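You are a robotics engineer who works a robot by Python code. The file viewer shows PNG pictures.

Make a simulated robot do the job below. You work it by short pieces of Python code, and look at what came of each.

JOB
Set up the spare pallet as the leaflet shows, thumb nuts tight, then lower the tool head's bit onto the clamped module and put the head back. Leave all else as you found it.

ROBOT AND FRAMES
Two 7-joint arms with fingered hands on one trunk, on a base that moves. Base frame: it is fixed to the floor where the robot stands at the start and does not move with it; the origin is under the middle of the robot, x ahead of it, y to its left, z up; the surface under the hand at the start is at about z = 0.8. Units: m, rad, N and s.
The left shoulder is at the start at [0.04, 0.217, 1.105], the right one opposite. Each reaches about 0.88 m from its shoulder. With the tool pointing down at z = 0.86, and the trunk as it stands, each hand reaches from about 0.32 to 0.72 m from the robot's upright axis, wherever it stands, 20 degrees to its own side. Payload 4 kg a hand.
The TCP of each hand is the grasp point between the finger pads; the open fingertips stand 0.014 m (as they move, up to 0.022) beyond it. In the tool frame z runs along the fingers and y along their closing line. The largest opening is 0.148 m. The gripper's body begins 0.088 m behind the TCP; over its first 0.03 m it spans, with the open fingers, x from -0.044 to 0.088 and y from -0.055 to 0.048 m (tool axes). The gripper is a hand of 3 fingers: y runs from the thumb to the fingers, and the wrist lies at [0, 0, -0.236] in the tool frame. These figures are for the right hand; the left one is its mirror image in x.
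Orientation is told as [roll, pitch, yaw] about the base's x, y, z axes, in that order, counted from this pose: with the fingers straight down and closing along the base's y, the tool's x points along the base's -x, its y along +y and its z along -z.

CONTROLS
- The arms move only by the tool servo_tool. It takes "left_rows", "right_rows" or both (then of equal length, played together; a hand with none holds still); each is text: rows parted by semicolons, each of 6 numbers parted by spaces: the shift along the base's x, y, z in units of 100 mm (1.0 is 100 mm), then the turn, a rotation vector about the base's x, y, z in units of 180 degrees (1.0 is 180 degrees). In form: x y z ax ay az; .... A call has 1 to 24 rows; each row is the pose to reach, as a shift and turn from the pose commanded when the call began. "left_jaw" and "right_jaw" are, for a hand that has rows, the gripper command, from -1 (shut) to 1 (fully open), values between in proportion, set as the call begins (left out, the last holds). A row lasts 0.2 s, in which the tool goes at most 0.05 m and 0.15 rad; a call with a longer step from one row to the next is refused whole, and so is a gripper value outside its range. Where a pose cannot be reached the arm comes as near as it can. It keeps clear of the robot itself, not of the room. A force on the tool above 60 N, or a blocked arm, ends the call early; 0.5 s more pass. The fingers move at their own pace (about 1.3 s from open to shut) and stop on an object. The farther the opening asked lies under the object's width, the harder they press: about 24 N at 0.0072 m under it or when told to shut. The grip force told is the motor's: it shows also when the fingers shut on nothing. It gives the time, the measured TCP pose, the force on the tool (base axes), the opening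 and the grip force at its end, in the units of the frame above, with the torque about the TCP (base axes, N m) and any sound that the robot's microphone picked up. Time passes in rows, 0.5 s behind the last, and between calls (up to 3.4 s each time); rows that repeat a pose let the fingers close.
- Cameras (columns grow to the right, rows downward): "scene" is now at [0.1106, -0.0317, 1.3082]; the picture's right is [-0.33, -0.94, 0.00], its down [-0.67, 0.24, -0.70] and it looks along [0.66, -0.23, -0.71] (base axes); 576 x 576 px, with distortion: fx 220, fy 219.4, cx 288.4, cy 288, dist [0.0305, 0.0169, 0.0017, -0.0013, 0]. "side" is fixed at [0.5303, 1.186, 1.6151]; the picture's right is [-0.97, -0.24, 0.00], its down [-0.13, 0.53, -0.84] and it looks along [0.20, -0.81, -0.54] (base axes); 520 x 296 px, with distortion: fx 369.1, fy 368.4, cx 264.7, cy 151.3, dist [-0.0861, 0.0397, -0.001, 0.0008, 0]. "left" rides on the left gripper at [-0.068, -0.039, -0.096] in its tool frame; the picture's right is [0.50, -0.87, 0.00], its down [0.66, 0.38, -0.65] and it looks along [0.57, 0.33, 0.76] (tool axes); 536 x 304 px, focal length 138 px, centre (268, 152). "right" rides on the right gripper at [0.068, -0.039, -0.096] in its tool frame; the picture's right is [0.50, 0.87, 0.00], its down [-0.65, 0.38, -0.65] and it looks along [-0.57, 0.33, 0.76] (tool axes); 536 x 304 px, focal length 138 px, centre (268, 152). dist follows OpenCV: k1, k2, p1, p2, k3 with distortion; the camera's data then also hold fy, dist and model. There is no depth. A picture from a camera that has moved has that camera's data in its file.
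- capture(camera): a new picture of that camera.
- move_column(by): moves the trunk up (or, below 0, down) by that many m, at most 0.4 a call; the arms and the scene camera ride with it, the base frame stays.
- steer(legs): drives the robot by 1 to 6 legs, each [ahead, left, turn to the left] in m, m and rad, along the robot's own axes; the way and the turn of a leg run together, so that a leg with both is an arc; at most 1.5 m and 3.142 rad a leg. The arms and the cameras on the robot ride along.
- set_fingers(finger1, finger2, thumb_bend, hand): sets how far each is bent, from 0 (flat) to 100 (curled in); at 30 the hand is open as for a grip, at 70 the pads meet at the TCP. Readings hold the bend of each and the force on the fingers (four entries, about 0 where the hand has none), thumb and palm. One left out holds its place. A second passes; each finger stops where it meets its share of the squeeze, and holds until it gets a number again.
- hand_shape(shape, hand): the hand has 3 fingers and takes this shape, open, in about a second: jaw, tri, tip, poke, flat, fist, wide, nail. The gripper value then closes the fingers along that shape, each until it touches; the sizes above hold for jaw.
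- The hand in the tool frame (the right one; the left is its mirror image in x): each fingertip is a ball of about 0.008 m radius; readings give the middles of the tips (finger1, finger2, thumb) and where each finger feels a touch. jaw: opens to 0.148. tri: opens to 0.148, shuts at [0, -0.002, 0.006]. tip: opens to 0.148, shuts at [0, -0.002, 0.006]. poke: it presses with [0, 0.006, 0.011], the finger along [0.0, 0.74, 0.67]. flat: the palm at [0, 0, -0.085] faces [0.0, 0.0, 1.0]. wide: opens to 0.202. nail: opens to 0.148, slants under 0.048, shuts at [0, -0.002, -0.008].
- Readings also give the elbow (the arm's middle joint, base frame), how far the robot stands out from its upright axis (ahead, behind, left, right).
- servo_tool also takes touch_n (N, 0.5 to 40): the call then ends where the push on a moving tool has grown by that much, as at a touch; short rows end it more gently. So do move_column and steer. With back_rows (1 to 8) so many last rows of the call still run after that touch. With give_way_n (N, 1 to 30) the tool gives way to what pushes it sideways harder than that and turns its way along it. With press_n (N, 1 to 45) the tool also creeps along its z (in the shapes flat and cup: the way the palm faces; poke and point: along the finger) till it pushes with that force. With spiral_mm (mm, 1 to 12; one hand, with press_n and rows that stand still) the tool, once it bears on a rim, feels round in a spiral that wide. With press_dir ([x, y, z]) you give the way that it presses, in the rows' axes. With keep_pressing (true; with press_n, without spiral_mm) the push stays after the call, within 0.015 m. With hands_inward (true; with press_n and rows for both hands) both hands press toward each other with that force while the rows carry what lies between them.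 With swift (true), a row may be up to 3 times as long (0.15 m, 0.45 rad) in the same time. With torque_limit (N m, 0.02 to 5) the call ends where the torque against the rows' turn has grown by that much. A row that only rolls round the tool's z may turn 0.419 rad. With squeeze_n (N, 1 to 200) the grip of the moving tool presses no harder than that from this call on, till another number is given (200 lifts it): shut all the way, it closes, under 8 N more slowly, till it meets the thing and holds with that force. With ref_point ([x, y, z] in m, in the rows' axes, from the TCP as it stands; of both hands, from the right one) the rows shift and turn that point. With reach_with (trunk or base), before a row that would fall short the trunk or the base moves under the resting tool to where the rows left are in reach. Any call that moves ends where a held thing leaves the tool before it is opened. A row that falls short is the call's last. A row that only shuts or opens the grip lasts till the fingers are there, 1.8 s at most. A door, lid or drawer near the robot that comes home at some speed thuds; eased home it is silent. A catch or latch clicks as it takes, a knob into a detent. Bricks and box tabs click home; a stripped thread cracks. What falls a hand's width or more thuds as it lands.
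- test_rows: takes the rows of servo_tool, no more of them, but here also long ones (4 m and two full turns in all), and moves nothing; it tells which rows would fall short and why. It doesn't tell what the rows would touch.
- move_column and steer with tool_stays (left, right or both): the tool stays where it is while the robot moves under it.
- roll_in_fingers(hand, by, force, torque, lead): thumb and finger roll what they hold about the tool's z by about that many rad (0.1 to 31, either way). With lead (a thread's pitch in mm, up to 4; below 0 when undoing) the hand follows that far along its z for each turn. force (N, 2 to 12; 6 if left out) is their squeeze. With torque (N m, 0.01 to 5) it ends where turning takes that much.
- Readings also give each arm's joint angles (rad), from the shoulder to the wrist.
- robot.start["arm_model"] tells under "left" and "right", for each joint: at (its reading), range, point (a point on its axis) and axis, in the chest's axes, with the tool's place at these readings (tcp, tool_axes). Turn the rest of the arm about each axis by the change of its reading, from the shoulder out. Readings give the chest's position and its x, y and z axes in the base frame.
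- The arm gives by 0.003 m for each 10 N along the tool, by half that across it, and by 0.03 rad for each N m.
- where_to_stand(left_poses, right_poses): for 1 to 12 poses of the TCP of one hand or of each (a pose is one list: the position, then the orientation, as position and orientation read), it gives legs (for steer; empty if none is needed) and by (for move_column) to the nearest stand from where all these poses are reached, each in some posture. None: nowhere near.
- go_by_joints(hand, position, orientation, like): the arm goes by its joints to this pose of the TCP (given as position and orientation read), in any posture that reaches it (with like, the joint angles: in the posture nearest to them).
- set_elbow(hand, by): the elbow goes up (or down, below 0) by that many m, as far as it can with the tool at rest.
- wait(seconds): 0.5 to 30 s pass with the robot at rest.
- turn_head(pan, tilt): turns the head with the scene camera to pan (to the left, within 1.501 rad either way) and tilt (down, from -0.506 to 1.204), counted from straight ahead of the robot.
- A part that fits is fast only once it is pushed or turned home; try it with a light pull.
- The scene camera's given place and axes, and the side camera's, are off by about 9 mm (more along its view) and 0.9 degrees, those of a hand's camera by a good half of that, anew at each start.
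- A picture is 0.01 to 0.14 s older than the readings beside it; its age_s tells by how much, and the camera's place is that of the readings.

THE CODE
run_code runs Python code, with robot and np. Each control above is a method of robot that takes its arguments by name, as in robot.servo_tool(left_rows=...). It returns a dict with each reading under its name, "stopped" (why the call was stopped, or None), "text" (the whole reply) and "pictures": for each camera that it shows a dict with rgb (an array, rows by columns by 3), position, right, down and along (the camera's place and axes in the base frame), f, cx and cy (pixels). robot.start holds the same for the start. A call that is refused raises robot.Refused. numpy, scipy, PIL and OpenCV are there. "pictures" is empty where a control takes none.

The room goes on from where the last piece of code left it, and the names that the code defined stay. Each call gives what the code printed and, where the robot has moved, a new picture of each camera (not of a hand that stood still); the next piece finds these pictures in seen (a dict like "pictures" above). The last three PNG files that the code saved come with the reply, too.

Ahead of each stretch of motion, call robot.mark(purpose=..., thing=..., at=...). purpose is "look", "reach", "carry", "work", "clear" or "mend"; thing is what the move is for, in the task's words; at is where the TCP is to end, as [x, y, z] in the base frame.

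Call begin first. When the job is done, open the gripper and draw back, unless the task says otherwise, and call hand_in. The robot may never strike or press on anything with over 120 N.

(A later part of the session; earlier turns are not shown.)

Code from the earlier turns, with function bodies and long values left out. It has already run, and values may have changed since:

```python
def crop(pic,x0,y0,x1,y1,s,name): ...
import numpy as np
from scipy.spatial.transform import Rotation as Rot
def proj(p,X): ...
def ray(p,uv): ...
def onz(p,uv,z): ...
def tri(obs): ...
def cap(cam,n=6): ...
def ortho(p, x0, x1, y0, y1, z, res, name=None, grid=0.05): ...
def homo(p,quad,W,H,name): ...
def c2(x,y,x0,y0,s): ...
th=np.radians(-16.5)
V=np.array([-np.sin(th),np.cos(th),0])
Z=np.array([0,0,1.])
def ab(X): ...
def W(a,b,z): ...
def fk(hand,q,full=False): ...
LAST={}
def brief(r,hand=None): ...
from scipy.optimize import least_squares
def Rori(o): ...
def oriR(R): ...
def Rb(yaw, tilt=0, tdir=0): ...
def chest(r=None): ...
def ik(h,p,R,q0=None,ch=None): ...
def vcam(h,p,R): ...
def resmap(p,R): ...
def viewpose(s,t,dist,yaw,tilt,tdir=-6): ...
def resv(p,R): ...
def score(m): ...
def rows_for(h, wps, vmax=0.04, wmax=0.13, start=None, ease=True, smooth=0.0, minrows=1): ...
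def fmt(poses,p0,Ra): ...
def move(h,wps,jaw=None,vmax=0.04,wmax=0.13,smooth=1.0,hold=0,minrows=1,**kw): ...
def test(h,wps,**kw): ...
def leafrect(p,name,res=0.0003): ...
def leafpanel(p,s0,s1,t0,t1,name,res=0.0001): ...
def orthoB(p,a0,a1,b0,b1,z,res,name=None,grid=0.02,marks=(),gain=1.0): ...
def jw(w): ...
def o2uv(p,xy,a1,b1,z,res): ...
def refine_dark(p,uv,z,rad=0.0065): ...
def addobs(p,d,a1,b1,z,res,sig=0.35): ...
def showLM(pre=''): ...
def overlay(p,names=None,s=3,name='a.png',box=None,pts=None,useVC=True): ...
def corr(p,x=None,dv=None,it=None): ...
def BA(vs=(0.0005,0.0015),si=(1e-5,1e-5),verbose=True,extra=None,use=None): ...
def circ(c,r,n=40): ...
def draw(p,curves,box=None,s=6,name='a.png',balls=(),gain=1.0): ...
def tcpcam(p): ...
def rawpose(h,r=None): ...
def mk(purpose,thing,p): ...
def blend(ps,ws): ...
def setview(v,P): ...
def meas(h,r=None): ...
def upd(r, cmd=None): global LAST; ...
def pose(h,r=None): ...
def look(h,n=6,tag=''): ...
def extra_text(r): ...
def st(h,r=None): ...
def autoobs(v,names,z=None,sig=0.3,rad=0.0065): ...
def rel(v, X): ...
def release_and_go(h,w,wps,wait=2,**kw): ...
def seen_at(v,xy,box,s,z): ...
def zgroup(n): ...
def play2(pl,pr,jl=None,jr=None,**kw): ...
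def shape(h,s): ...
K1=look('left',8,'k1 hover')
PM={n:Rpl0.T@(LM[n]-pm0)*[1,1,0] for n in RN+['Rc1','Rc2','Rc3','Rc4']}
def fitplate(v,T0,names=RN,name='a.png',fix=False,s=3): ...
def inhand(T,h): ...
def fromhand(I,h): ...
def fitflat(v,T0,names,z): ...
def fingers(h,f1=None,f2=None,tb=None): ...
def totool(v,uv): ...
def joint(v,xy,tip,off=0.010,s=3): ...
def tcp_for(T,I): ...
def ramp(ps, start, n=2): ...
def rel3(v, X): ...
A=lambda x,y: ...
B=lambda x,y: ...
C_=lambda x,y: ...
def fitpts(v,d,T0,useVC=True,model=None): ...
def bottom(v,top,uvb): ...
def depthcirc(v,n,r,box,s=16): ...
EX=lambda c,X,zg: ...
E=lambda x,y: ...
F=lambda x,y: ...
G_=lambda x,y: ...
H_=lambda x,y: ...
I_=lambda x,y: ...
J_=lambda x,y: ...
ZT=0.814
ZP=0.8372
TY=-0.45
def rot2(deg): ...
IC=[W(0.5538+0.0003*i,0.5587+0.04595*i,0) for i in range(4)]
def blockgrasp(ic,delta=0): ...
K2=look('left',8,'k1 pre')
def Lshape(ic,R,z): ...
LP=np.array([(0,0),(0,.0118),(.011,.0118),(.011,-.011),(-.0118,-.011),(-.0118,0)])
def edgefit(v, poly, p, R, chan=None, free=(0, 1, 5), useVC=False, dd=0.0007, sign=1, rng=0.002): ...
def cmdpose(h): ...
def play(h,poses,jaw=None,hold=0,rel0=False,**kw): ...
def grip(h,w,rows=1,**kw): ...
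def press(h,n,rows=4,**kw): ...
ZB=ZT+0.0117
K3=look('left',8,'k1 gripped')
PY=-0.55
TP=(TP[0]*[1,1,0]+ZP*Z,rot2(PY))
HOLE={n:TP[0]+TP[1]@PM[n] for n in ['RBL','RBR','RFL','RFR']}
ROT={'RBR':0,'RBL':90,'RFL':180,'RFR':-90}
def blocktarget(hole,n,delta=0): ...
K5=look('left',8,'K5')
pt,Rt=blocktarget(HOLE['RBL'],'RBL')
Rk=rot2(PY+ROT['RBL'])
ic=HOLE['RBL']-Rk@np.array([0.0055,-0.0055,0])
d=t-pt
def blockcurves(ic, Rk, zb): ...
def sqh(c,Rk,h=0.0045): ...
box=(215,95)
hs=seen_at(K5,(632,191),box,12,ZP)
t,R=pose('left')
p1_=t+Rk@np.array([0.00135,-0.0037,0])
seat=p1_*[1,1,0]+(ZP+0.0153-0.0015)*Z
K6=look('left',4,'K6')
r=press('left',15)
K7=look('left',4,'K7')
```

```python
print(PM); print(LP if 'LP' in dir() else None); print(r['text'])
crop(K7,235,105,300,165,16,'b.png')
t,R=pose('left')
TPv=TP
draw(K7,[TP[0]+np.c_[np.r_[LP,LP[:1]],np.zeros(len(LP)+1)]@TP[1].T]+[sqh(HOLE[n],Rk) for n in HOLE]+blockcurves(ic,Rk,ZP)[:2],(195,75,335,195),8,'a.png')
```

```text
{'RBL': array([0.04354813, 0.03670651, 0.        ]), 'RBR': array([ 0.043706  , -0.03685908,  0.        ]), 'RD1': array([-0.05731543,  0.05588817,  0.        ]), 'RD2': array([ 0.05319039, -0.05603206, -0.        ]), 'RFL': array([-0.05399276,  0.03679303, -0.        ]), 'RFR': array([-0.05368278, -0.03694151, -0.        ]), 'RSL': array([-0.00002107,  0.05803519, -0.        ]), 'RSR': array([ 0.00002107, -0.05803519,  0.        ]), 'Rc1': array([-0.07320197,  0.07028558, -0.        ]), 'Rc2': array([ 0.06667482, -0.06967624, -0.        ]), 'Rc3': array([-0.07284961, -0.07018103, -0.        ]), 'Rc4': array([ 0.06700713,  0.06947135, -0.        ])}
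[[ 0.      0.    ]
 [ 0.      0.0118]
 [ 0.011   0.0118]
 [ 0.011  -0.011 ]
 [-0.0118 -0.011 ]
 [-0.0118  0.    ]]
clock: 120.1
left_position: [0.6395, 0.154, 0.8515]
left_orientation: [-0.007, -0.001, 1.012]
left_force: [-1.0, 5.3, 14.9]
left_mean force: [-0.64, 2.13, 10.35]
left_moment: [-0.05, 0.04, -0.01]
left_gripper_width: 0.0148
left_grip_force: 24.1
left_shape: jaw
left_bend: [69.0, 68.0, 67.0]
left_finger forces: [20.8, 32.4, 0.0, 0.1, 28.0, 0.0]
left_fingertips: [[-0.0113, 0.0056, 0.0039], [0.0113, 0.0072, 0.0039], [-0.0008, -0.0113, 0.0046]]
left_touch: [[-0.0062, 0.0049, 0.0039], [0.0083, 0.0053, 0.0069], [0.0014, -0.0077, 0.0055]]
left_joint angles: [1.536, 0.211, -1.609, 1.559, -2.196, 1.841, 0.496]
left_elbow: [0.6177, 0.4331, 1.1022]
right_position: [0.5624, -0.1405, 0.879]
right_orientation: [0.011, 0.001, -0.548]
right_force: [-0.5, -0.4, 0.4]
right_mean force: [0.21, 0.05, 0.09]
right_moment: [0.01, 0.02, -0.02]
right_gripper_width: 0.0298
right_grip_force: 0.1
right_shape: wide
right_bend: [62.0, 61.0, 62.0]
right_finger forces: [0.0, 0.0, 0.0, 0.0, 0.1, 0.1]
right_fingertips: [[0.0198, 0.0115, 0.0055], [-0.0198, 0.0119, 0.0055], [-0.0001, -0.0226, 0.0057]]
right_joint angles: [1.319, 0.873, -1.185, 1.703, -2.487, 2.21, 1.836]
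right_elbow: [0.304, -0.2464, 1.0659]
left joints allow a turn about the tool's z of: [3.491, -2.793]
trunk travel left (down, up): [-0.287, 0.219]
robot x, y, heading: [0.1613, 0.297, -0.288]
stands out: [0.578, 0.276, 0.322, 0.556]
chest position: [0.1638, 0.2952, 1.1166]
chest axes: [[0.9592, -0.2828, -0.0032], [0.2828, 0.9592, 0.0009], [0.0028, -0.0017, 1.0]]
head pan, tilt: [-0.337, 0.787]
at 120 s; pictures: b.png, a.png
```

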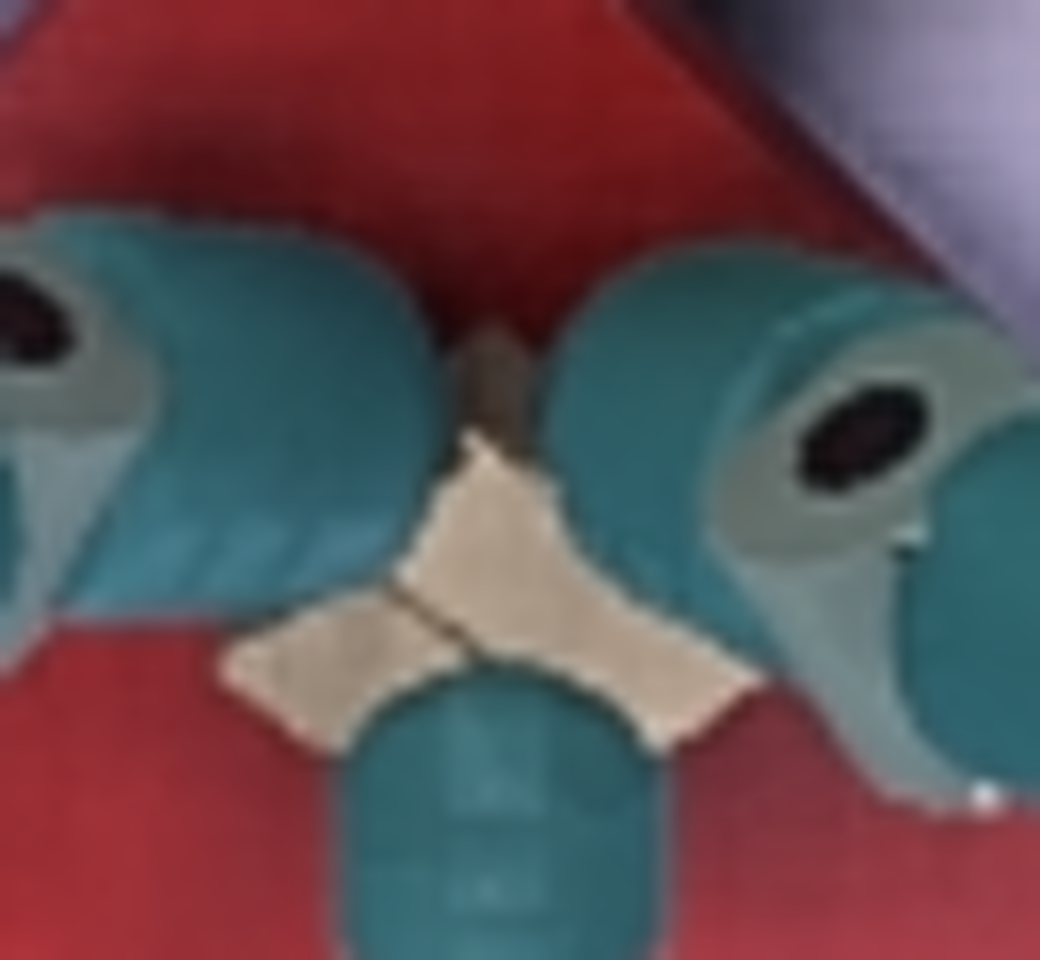

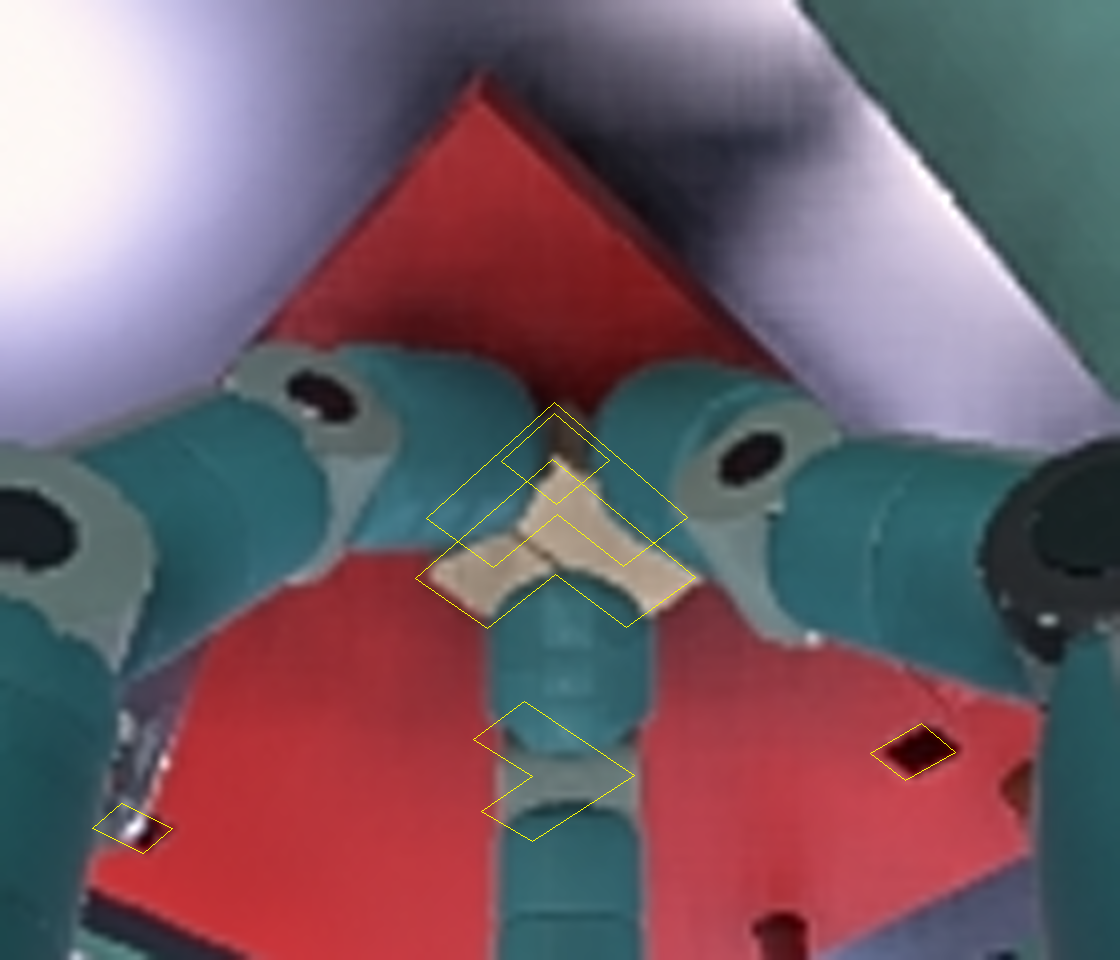

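```python
r=press('left',28,rows=4); st('left',r); print([l for l in r['text'].split('\n') if 'heard' in l or 'press' in l or 'left_touch' in l or 'left_fingertips' in l])
K8=look('left',4,'K8'); crop(K8,235,105,300,165,16,'b.png')
```

```text
left abz [0.5696 0.3289 0.8515] rpy [-0.64  0.16 74.61] F [-0.7  3.1 28.2] M [-0.05  0.02  0.02] w 0.0148 g 24.1 ff [27.3, 36.3, 0.1, 0.0, 32.5, 0.1] q7 0.497 t 121.2 | None
['left_fingertips: [[-0.0113, 0.0056, 0.0039], [0.0113, 0.0072, 0.0039], [0.0003, -0.0107, 0.0043]]', 'left_touch: [[-0.0062, 0.0043, 0.0063], [0.0082, 0.0052, 0.0081], [0.0013, -0.008, 0.0073]]']
at 121 s; pictures: scene, side, b.png
```

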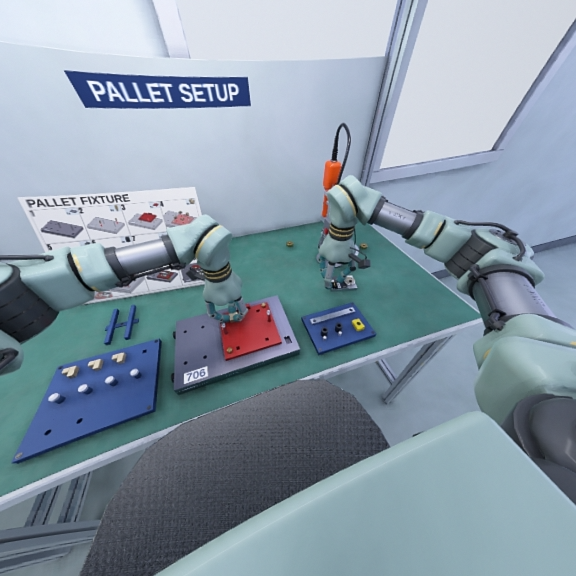

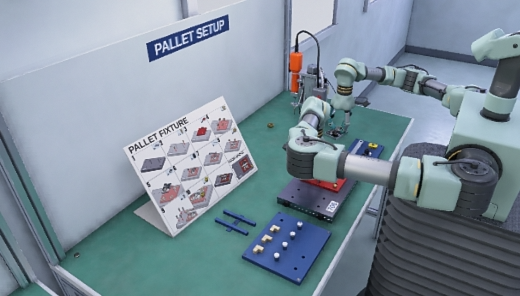

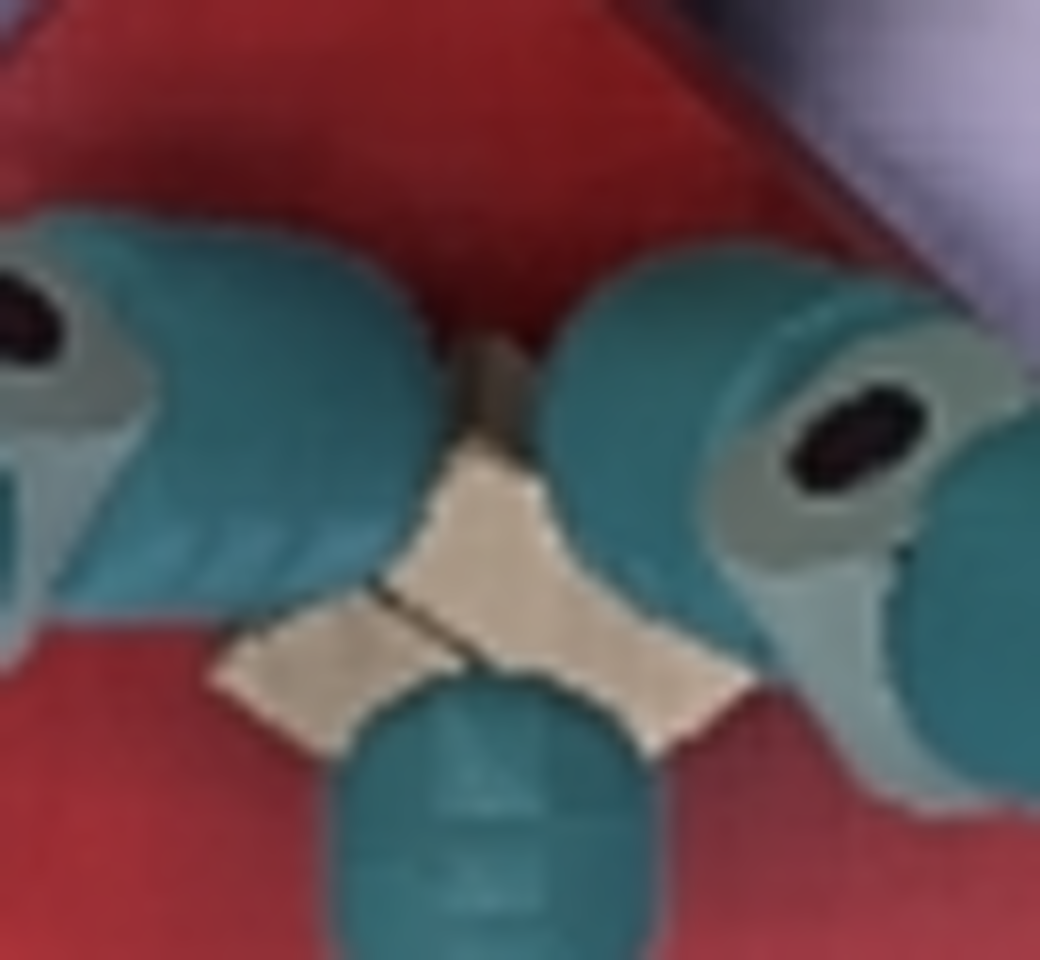

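```python
t,R=pose('left')
mk('clear','corner block',t+0.02*Z)
r=release_and_go('left',0.03,[(t+0.018*Z,Rt)],wait=3,vmax=0.015); st('left',r); print([l for l in r['text'].split('\n') if 'heard' in l])
K9=look('left',8,'K9'); crop(K9,235,95,300,155,16,'b.png')
draw(K9,[sqh(HOLE[n],Rk) for n in HOLE]+blockcurves(ic,Rk,ZP)[:2]+[np.array([TP[0]+TP[1]@PM[n] for n in ['Rc1','Rc4','Rc2','Rc3','Rc1']])],(195,70,335,190),8,'a.png')
```

```text
left abz [0.5694 0.3286 0.8697] rpy [ 0.2  -0.03 74.29] F [0.7 0.3 0.7] M [0.01 0.03 0.01] w 0.0301 g 0.0 ff [0.1, 0.0, 0.1, 0.0, 0.0, 0.0] q7 0.469 t 122.8 | None
[]
at 123 s; pictures: scene, left, side, b.png, a.png
```

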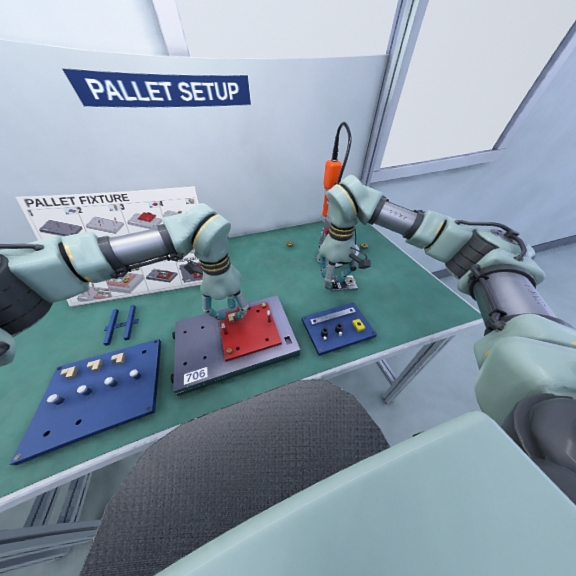

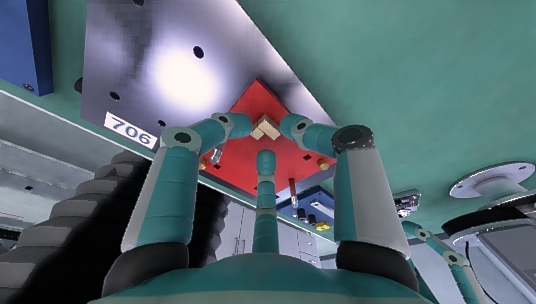

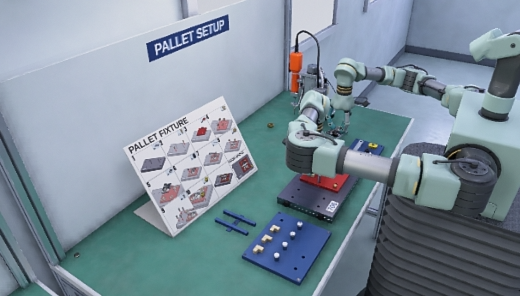

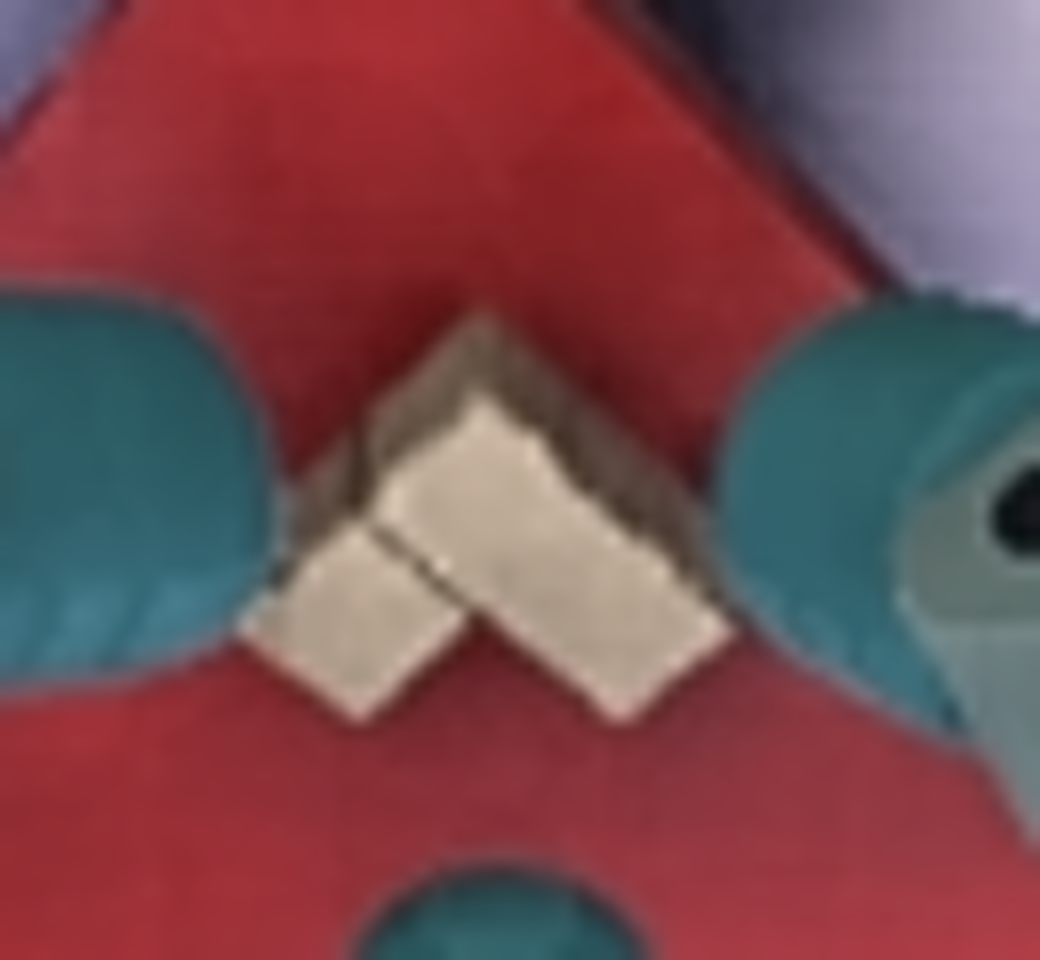

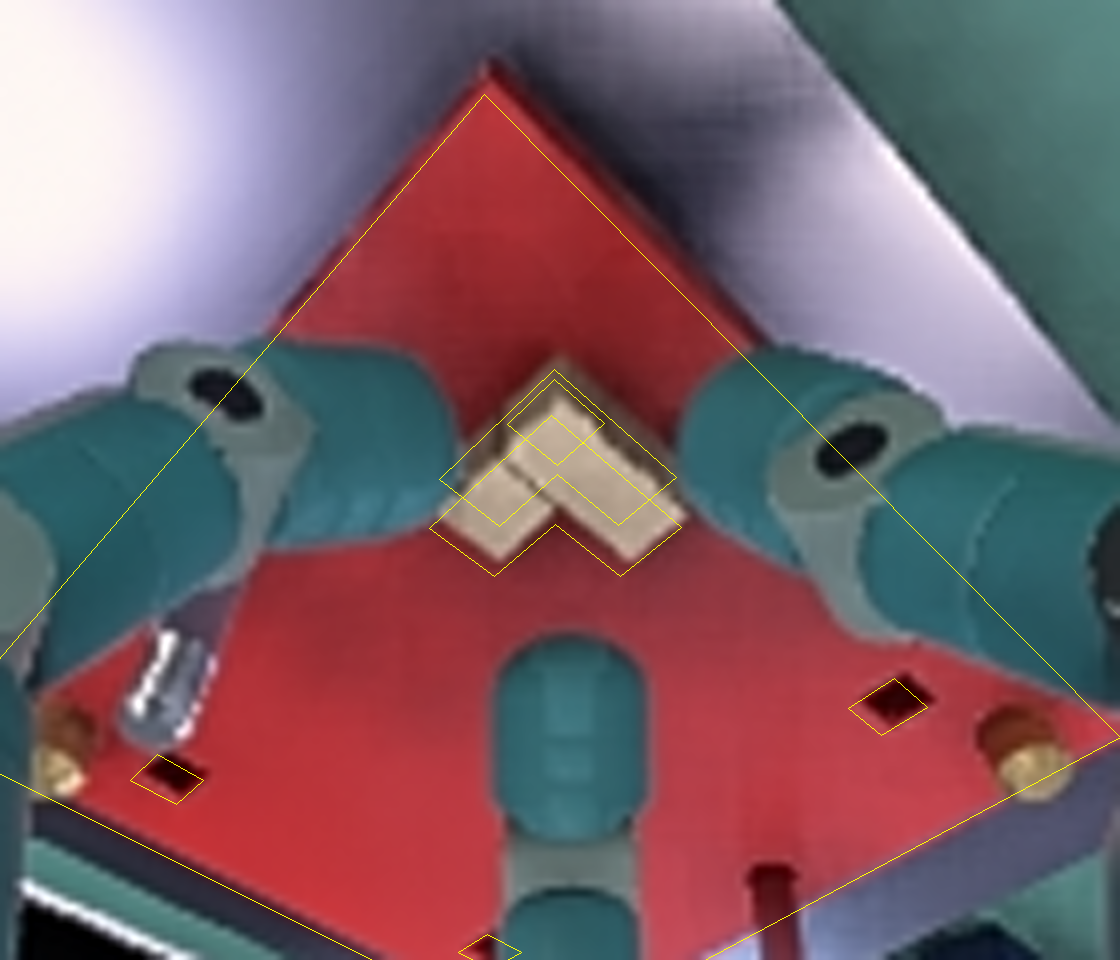

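```python
pg,Rg=blockgrasp(IC[1]); print(ab(pg),ab(IC[1]))
t,R=pose('left')
mk('reach','corner block',pg)
r=move('left',[(W(0.568,0.36,0.897),Rb(60)),(pg*[1,1,0]+0.875*Z-0.015*V,Rg),(pg*[1,1,0]+0.8445*Z,Rg)],vmax=0.045,wmax=0.145,smooth=0.8); st('left',r)
B2=look('left',6,'B2')
Rk2=rot2(TY)
pe,Re=edgefit(B2,LP,IC[1]*[1,1,0]+ZB*Z,Rk2,chan=[1,0,0],dd=0.0007)
draw(B2,[pe+np.c_[np.r_[LP,LP[:1]],np.zeros(7)]@Re.T],(215,95,315,175),10,'a.png')
```

```text
[0.5569 0.6018 0.8293] [0.5541 0.6046 0.    ]
left abz [0.556  0.6037 0.8458] rpy [  0.07  -0.07 -15.44] F [0.1 0.2 0.5] M [-0.02 -0.02  0.01] w 0.0308 g 0.1 ff [0.0, 0.0, 0.0, 0.1, 0.1, 0.0] q7 -1.365 t 125.8 | None
edgefit d [ 0.21  0.49 -0.2 ] score 0.78 [0.5543 0.6051 0.8257] yaw -0.65
at 126 s; pictures: scene, left, side, a.png
```

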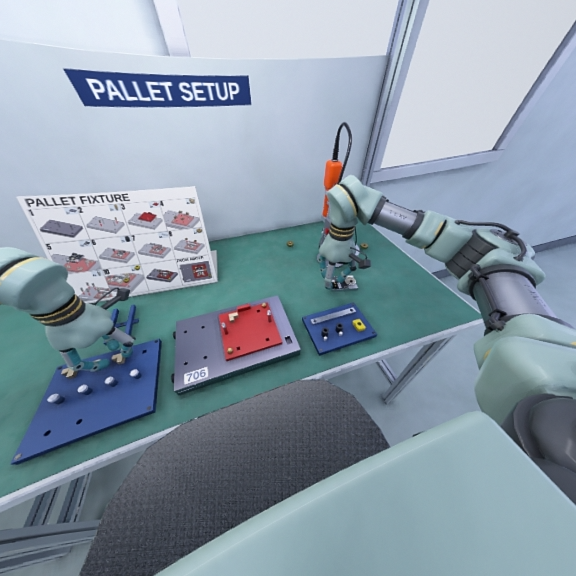

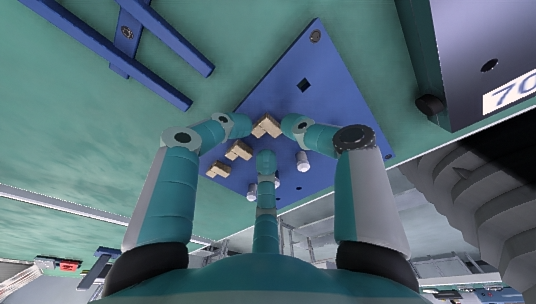

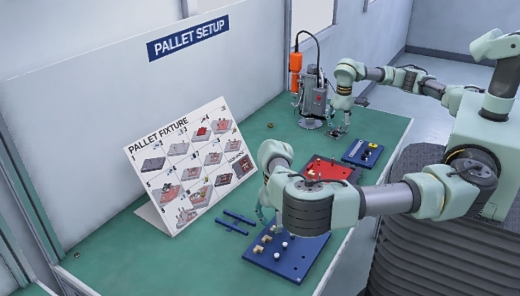

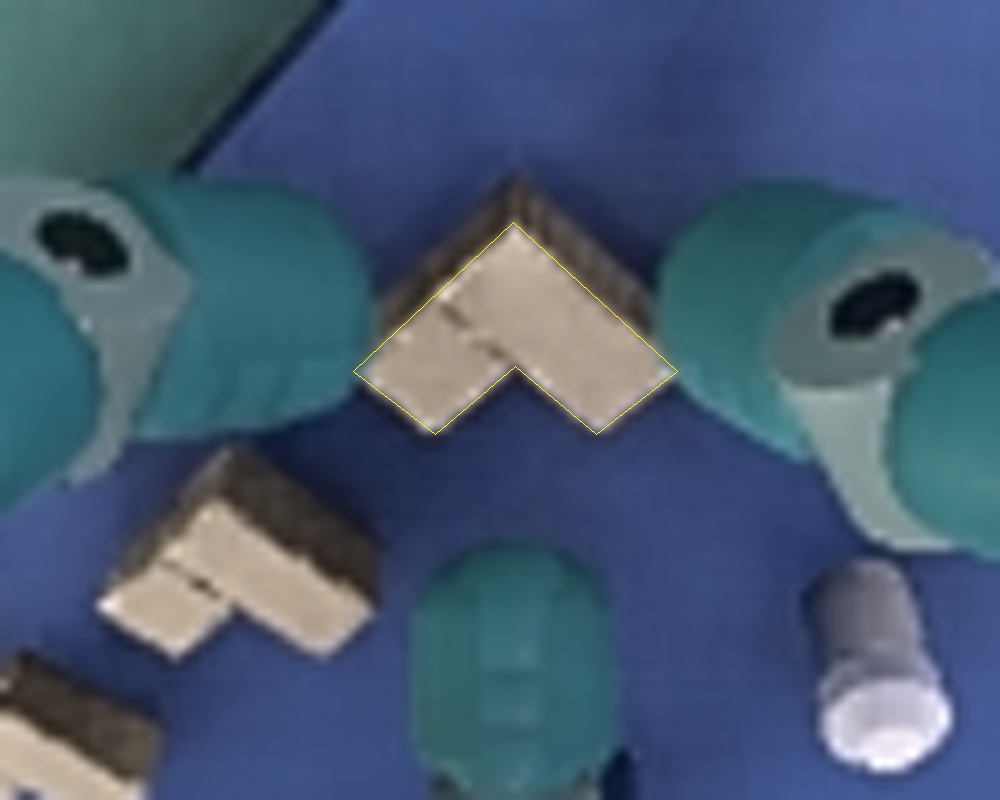

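```python
OFF0=np.array([0.0038,-0.0042,0])
def blockgrasp2(ic,Rk,z,delta=0):
    off=OFF0 if delta==0 else np.array([0.0008,-0.0048,0])
    yaw=np.degrees(np.arctan2(Rk[1,0],Rk[0,0])-th)
    return ic*[1,1,0]+Rk@off+z*Z,Rb(yaw-15+delta)
pg,Rg=blockgrasp2(pe,rot2(TY),ZT+0.0163)
mk('reach','corner block',pg)
r=move('left',[(pg,Rg)],vmax=0.008); st('left',r)
r=grip('left',0.0,rows=3); st('left',r); print(r['left_touch'],r['left_fingertips'])
B3=look('left',4,'B3'); crop(B3,215,95,315,175,10,'a.png')
```

```text
left abz [0.5581 0.6006 0.8303] rpy [  0.03  -0.02 -15.41] F [0.8 0.  0.3] M [ 0.01 -0.01 -0.01] w 0.0308 g 0.1 ff [0.0, 0.1, 0.0, 0.0, 0.1, 0.1] q7 -1.347 t 126.8 | None
left abz [0.5582 0.6006 0.8303] rpy [  0.07  -0.03 -15.38] F [-0.2 -0.3  0.3] M [ 0.01  0.01 -0.04] w 0.0139 g 23.9 ff [20.8, 23.0, 0.0, 0.1, 19.9, 0.1] q7 -1.347 t 128.3 | None
[[-0.005, 0.0034, 0.0048], [0.009, 0.0053, 0.0084], [0.0015, -0.0078, 0.0037]] [[-0.0106, 0.0049, 0.0049], [0.0109, 0.0058, 0.005], [0.0002, -0.011, 0.0036]]
at 128 s; pictures: scene, left, side, a.png
```

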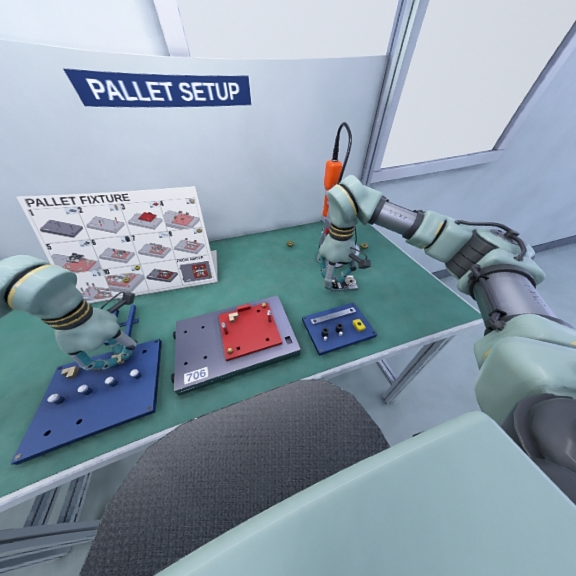

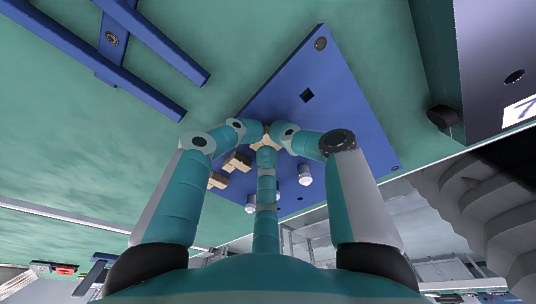

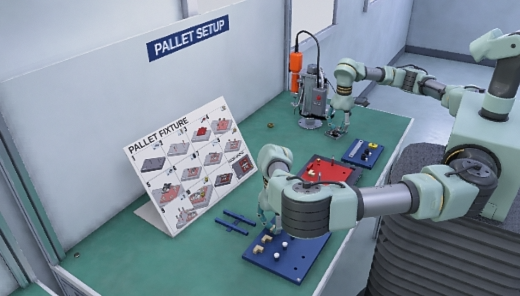

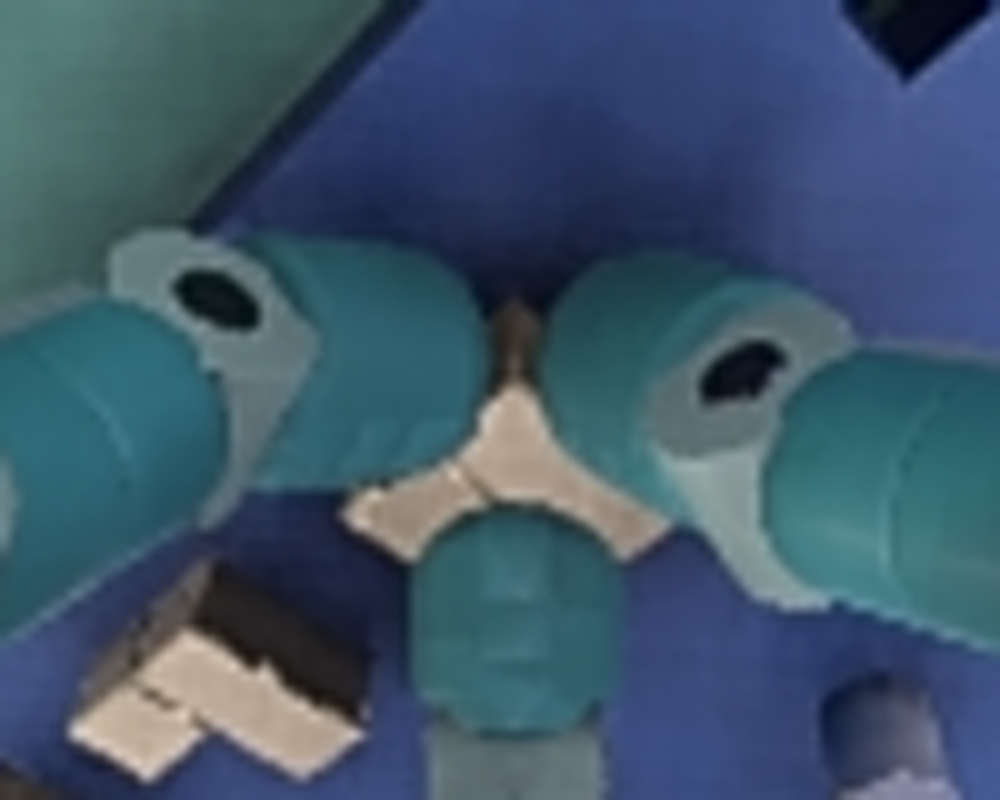

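```python
BM={'oc':np.array([.011,-.011,0]),'ob':np.array([.011,-.011,-.0117]),'e1':np.array([.011,.0118,0]),'e2':np.array([-.0118,-.011,0]),'i1':np.array([0,.0118,0]),'i2':np.array([-.0118,0,0])}
def fitblock(v,d,box,s,T0,zs=0.001):
    q=corr(v,None,np.zeros(6)); p,R=T0; uv=np.array([c2(x,y,box[0],box[1],s) for x,y in d.values()]); M=np.array([BM[n] for n in d])
    f=lambda x: np.r_[(proj(q,p+x[:3]+M@(Rot.from_rotvec(x[3:]).as_matrix()@R).T)-uv).ravel()/0.4, x[2]/zs]
    so=least_squares(f,np.zeros(6),x_scale=0.001); p2=p+so.x[:3]; R2=Rot.from_rotvec(so.x[3:]).as_matrix()@R
    print('fit d',(R.T@so.x[:3]*1000).round(1),'rot',np.degrees(R.T@so.x[3:]).round(1),'res',(np.abs(so.fun[:-1]).max()*0.4).round(2)); return p2,R2
fitblock(B3,dict(oc=(515,378),ob=(515,298),e1=(340,515),e2=(675,524),i1=(414,563),i2=(623,562)),(215,95),10,(pe,Re))
fitblock(K3,dict(oc=(515,365),ob=(515,298),e1=(337,517),e2=(680,517),i1=(417,570),i2=(622,567)),(215,95),10,(IC[0]*[1,1,0]+ZB*Z,Re))
fitblock(B2,dict(oc=(514,223),ob=(517,172),e1=(354,371),e2=(677,371),i1=(435,434),i2=(596,434)),(215,95),10,(pe,Re))
crop(B3,240,115,295,160,18,'a.png');crop(K3,240,115,295,160,18,'b.png')
```

```text
fit d [-1.5  0.7  0.5] rot [-5.9 -5.  -0.5] res 2.39
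fit d [-1.2  1.5  0.1] rot [-1.1 -1.9 -0.2] res 2.0
fit d [-0.3  0.3 -0.5] rot [ 0.5  0.5 -0.2] res 0.38
at 128 s; pictures: a.png, b.png
```

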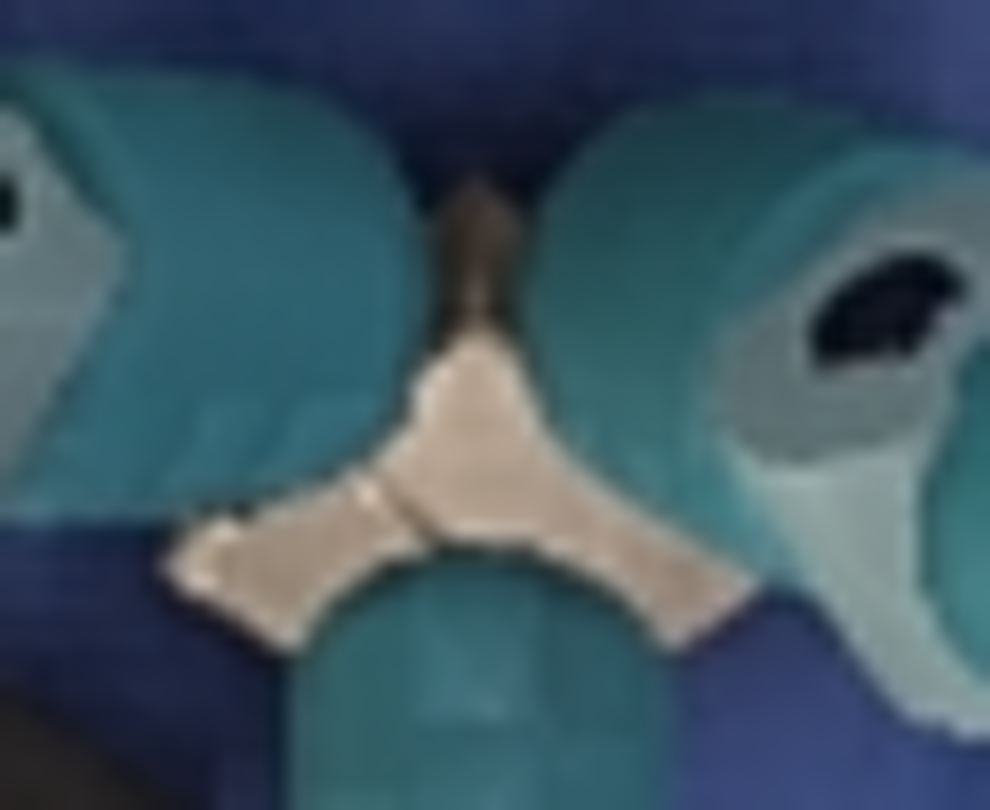

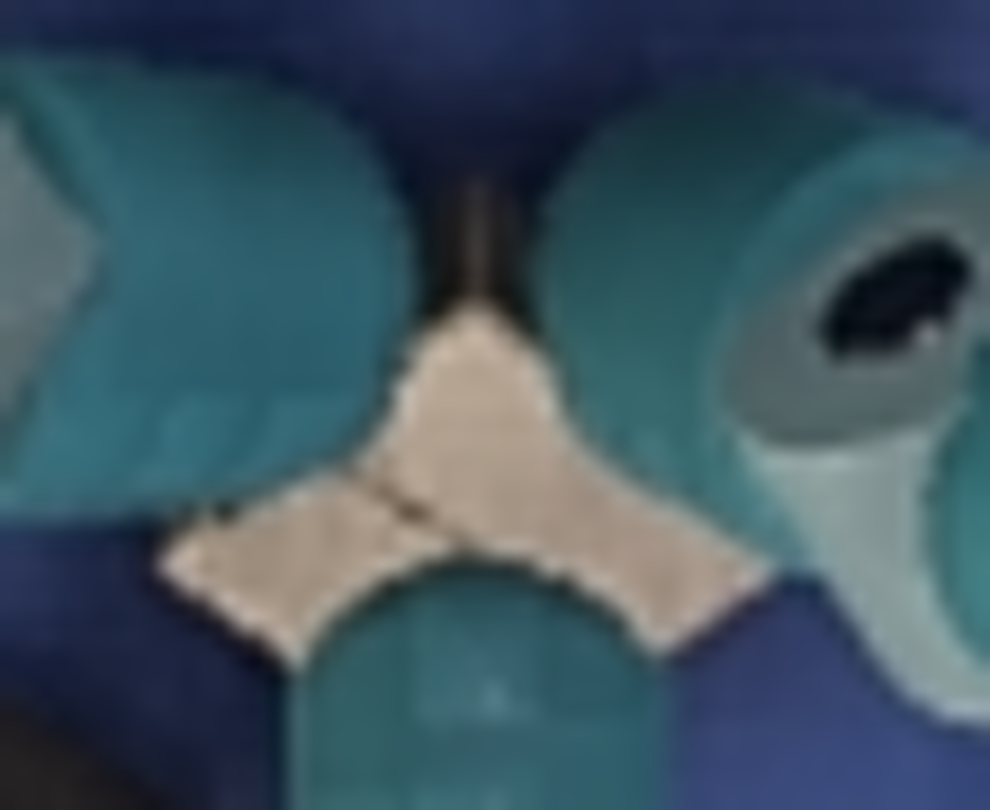

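```python
OFF0=np.array([0.0034,-0.0036,0])
pg,Rg=blockgrasp2(pe,rot2(TY),ZT+0.0147)
mk('mend','corner block',pg)
r=play('left',[pose('left'),(pg,Rg)],jaw=jw(0.023)); st('left',r)
r=grip('left',0.0,rows=3); st('left',r); print(r['left_touch'],r['left_fingertips'])
B3=look('left',4,'B3'); crop(B3,240,115,295,160,18,'a.png')
```

```text
left abz [0.5577 0.6015 0.8289] rpy [  0.03  -0.03 -15.41] F [0.7 0.  0.5] M [ 0.01 -0.01  0.05] w 0.0228 g 0.1 ff [0.0, 0.2, 0.0, 0.1, 0.3, 0.0] q7 -1.346 t 130.0 | None
left abz [0.5578 0.6016 0.8289] rpy [  0.07  -0.05 -15.38] F [ 0.9  0.1 -0.4] M [ 0.01  0.   -0.02] w 0.0149 g 16.5 ff [14.9, 15.7, 0.1, 0.0, 14.7, 0.0] q7 -1.344 t 131.0 | None
[[-0.0055, 0.0047, 0.004], [0.0078, 0.0052, 0.0046], [0.0008, -0.0065, 0.0053]] [[-0.0105, 0.0064, 0.0041], [0.0122, 0.0068, 0.0044], [-0.0001, -0.011, 0.0059]]
at 131 s; pictures: scene, side, a.png
```

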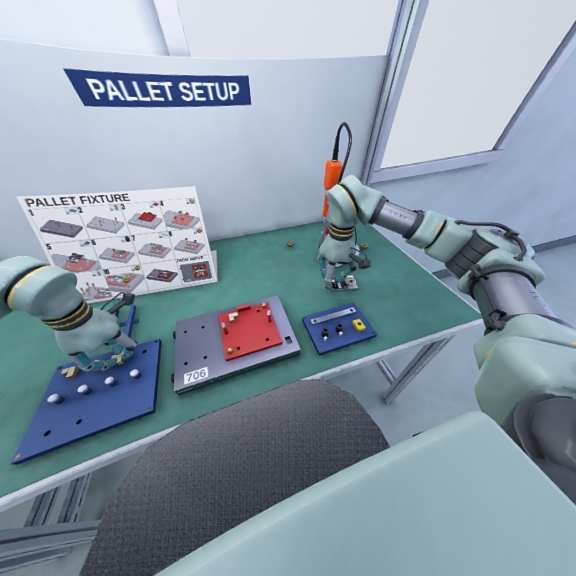

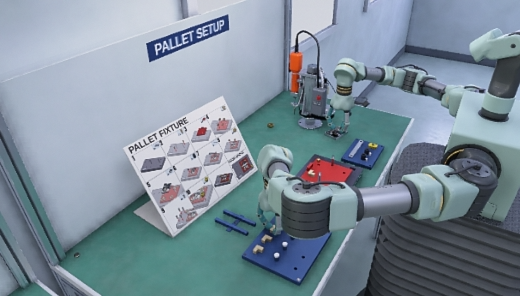

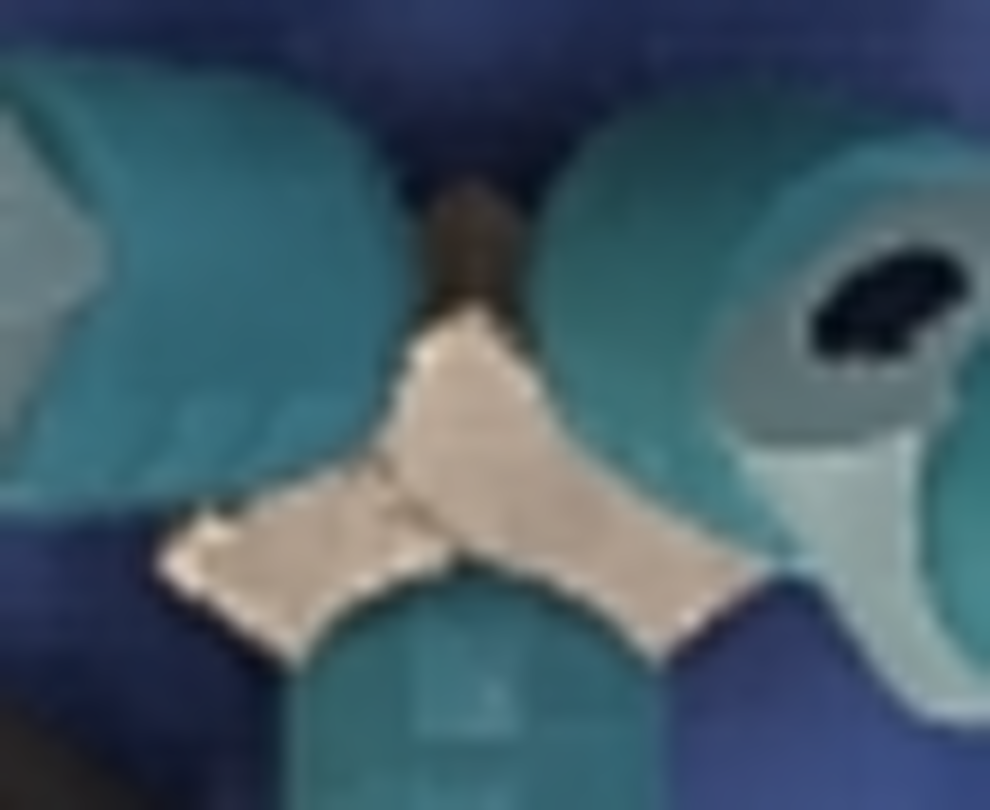

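```python
def btarget(hole,n,delta=0):
    Rk=rot2(PY+ROT[n]); off=np.array([-0.0014,0.0008,0]) if delta==0 else np.array([-0.0044,0.0002,0])
    return hole+Rk@off+0.0145*Z,Rb(PY+ROT[n]-15+delta),Rk
t,R=pose('left'); pt,Rt,Rk=btarget(HOLE['RBR'],'RBR')
mk('carry','corner block',pt)
ps=[(t+0.003*Z,R),(t+0.012*Z,R)]
ps+=rows_for('left',[(t*[1,1,0]+0.885*Z-0.01*V,R),(pt*[1,1,0]+0.897*Z+0.03*V,Rt),(pt*[1,1,0]+0.885*Z,Rt)],0.045,0.14,start=ps[-1],smooth=0.7)
r=play('left',ps,hold=1); st('left',r)
B4=look('left',6,'B4')
draw(B4,[sqh(HOLE[n],Rk) for n in HOLE],(215,95,315,175),12,'a.png')
```

```text
left abz [0.5663 0.2572 0.8847] rpy [  0.12   0.15 -15.61] F [ 0.3  0.2 -0.5] M [0.01 0.   0.03] w 0.0147 g 24.6 ff [17.6, 21.1, 0.0, 0.0, 19.5, 0.1] q7 -1.014 t 134.0 | None
at 134 s; pictures: scene, left, side, a.png
```

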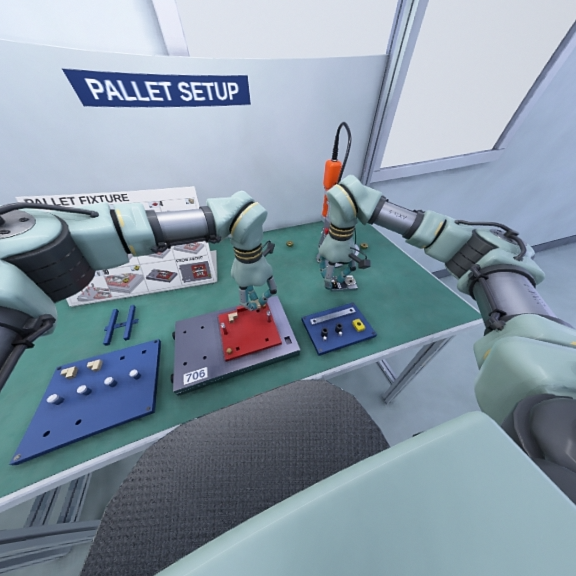

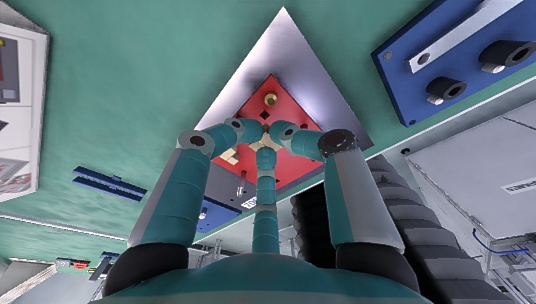

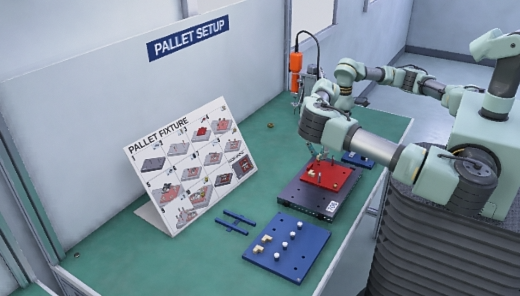

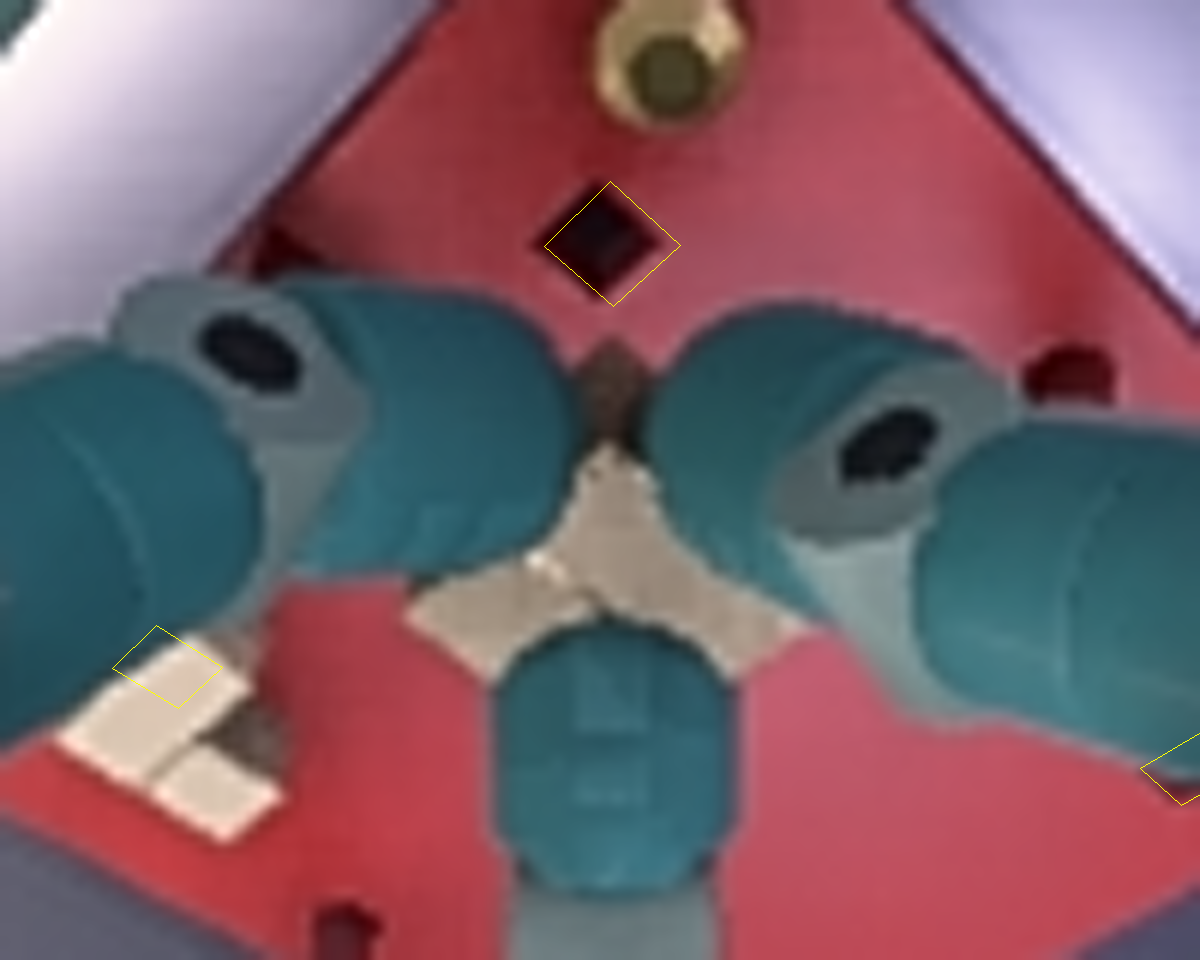

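```python
def insert_block(v,xy,n,delta=0,box=(215,95),s=12,corr_=(0,0)):
    hs=seen_at(v,xy,box,s,ZP); print('hole',ab(hs),ab(HOLE[n]))
    pt,Rt,Rk=btarget(hs,n,delta); pt=pt+Rk@np.array([corr_[0],corr_[1],0])
    mk('carry','corner block',pt)
    ps=rows_for('left',[(pt+0.011*Z,Rt)],0.02)
    r=play('left',ps)
    r=move('left',[(pt-0.0025*Z,Rt)],vmax=0.003,touch_n=6); st('left',r); print(r['left_touch'],[l for l in r['text'].split('\n') if 'heard' in l])
    return pt,Rt,Rk,r
pt,Rt,Rk,r=insert_block(B4,(597,240),'RBR')
B5=look('left',4,'B5'); draw(B5,blockcurves(HOLE['RBR']-Rk@np.array([0.0055,-0.0055,0]),Rk,ZP)[:2]+[sqh(HOLE[n],Rk) for n in HOLE],(195,75,335,195),8,'a.png')
```

```text
hole [0.569  0.2574 0.8372] [0.5676 0.2568 0.8372]
left abz [0.5681 0.2585 0.8515] rpy [ -0.15   0.19 -15.4 ] F [0.3 0.5 5.3] M [0.   0.05 0.  ] w 0.0148 g 23.5 ff [18.1, 24.0, 0.0, 0.0, 23.3, 0.0] q7 -0.995 t 137.5 | None
[[-0.0064, 0.0052, 0.0039], [0.0091, 0.005, 0.0044], [0.0014, -0.0083, 0.0047]] []
at 137 s; pictures: scene, left, side, a.png
```

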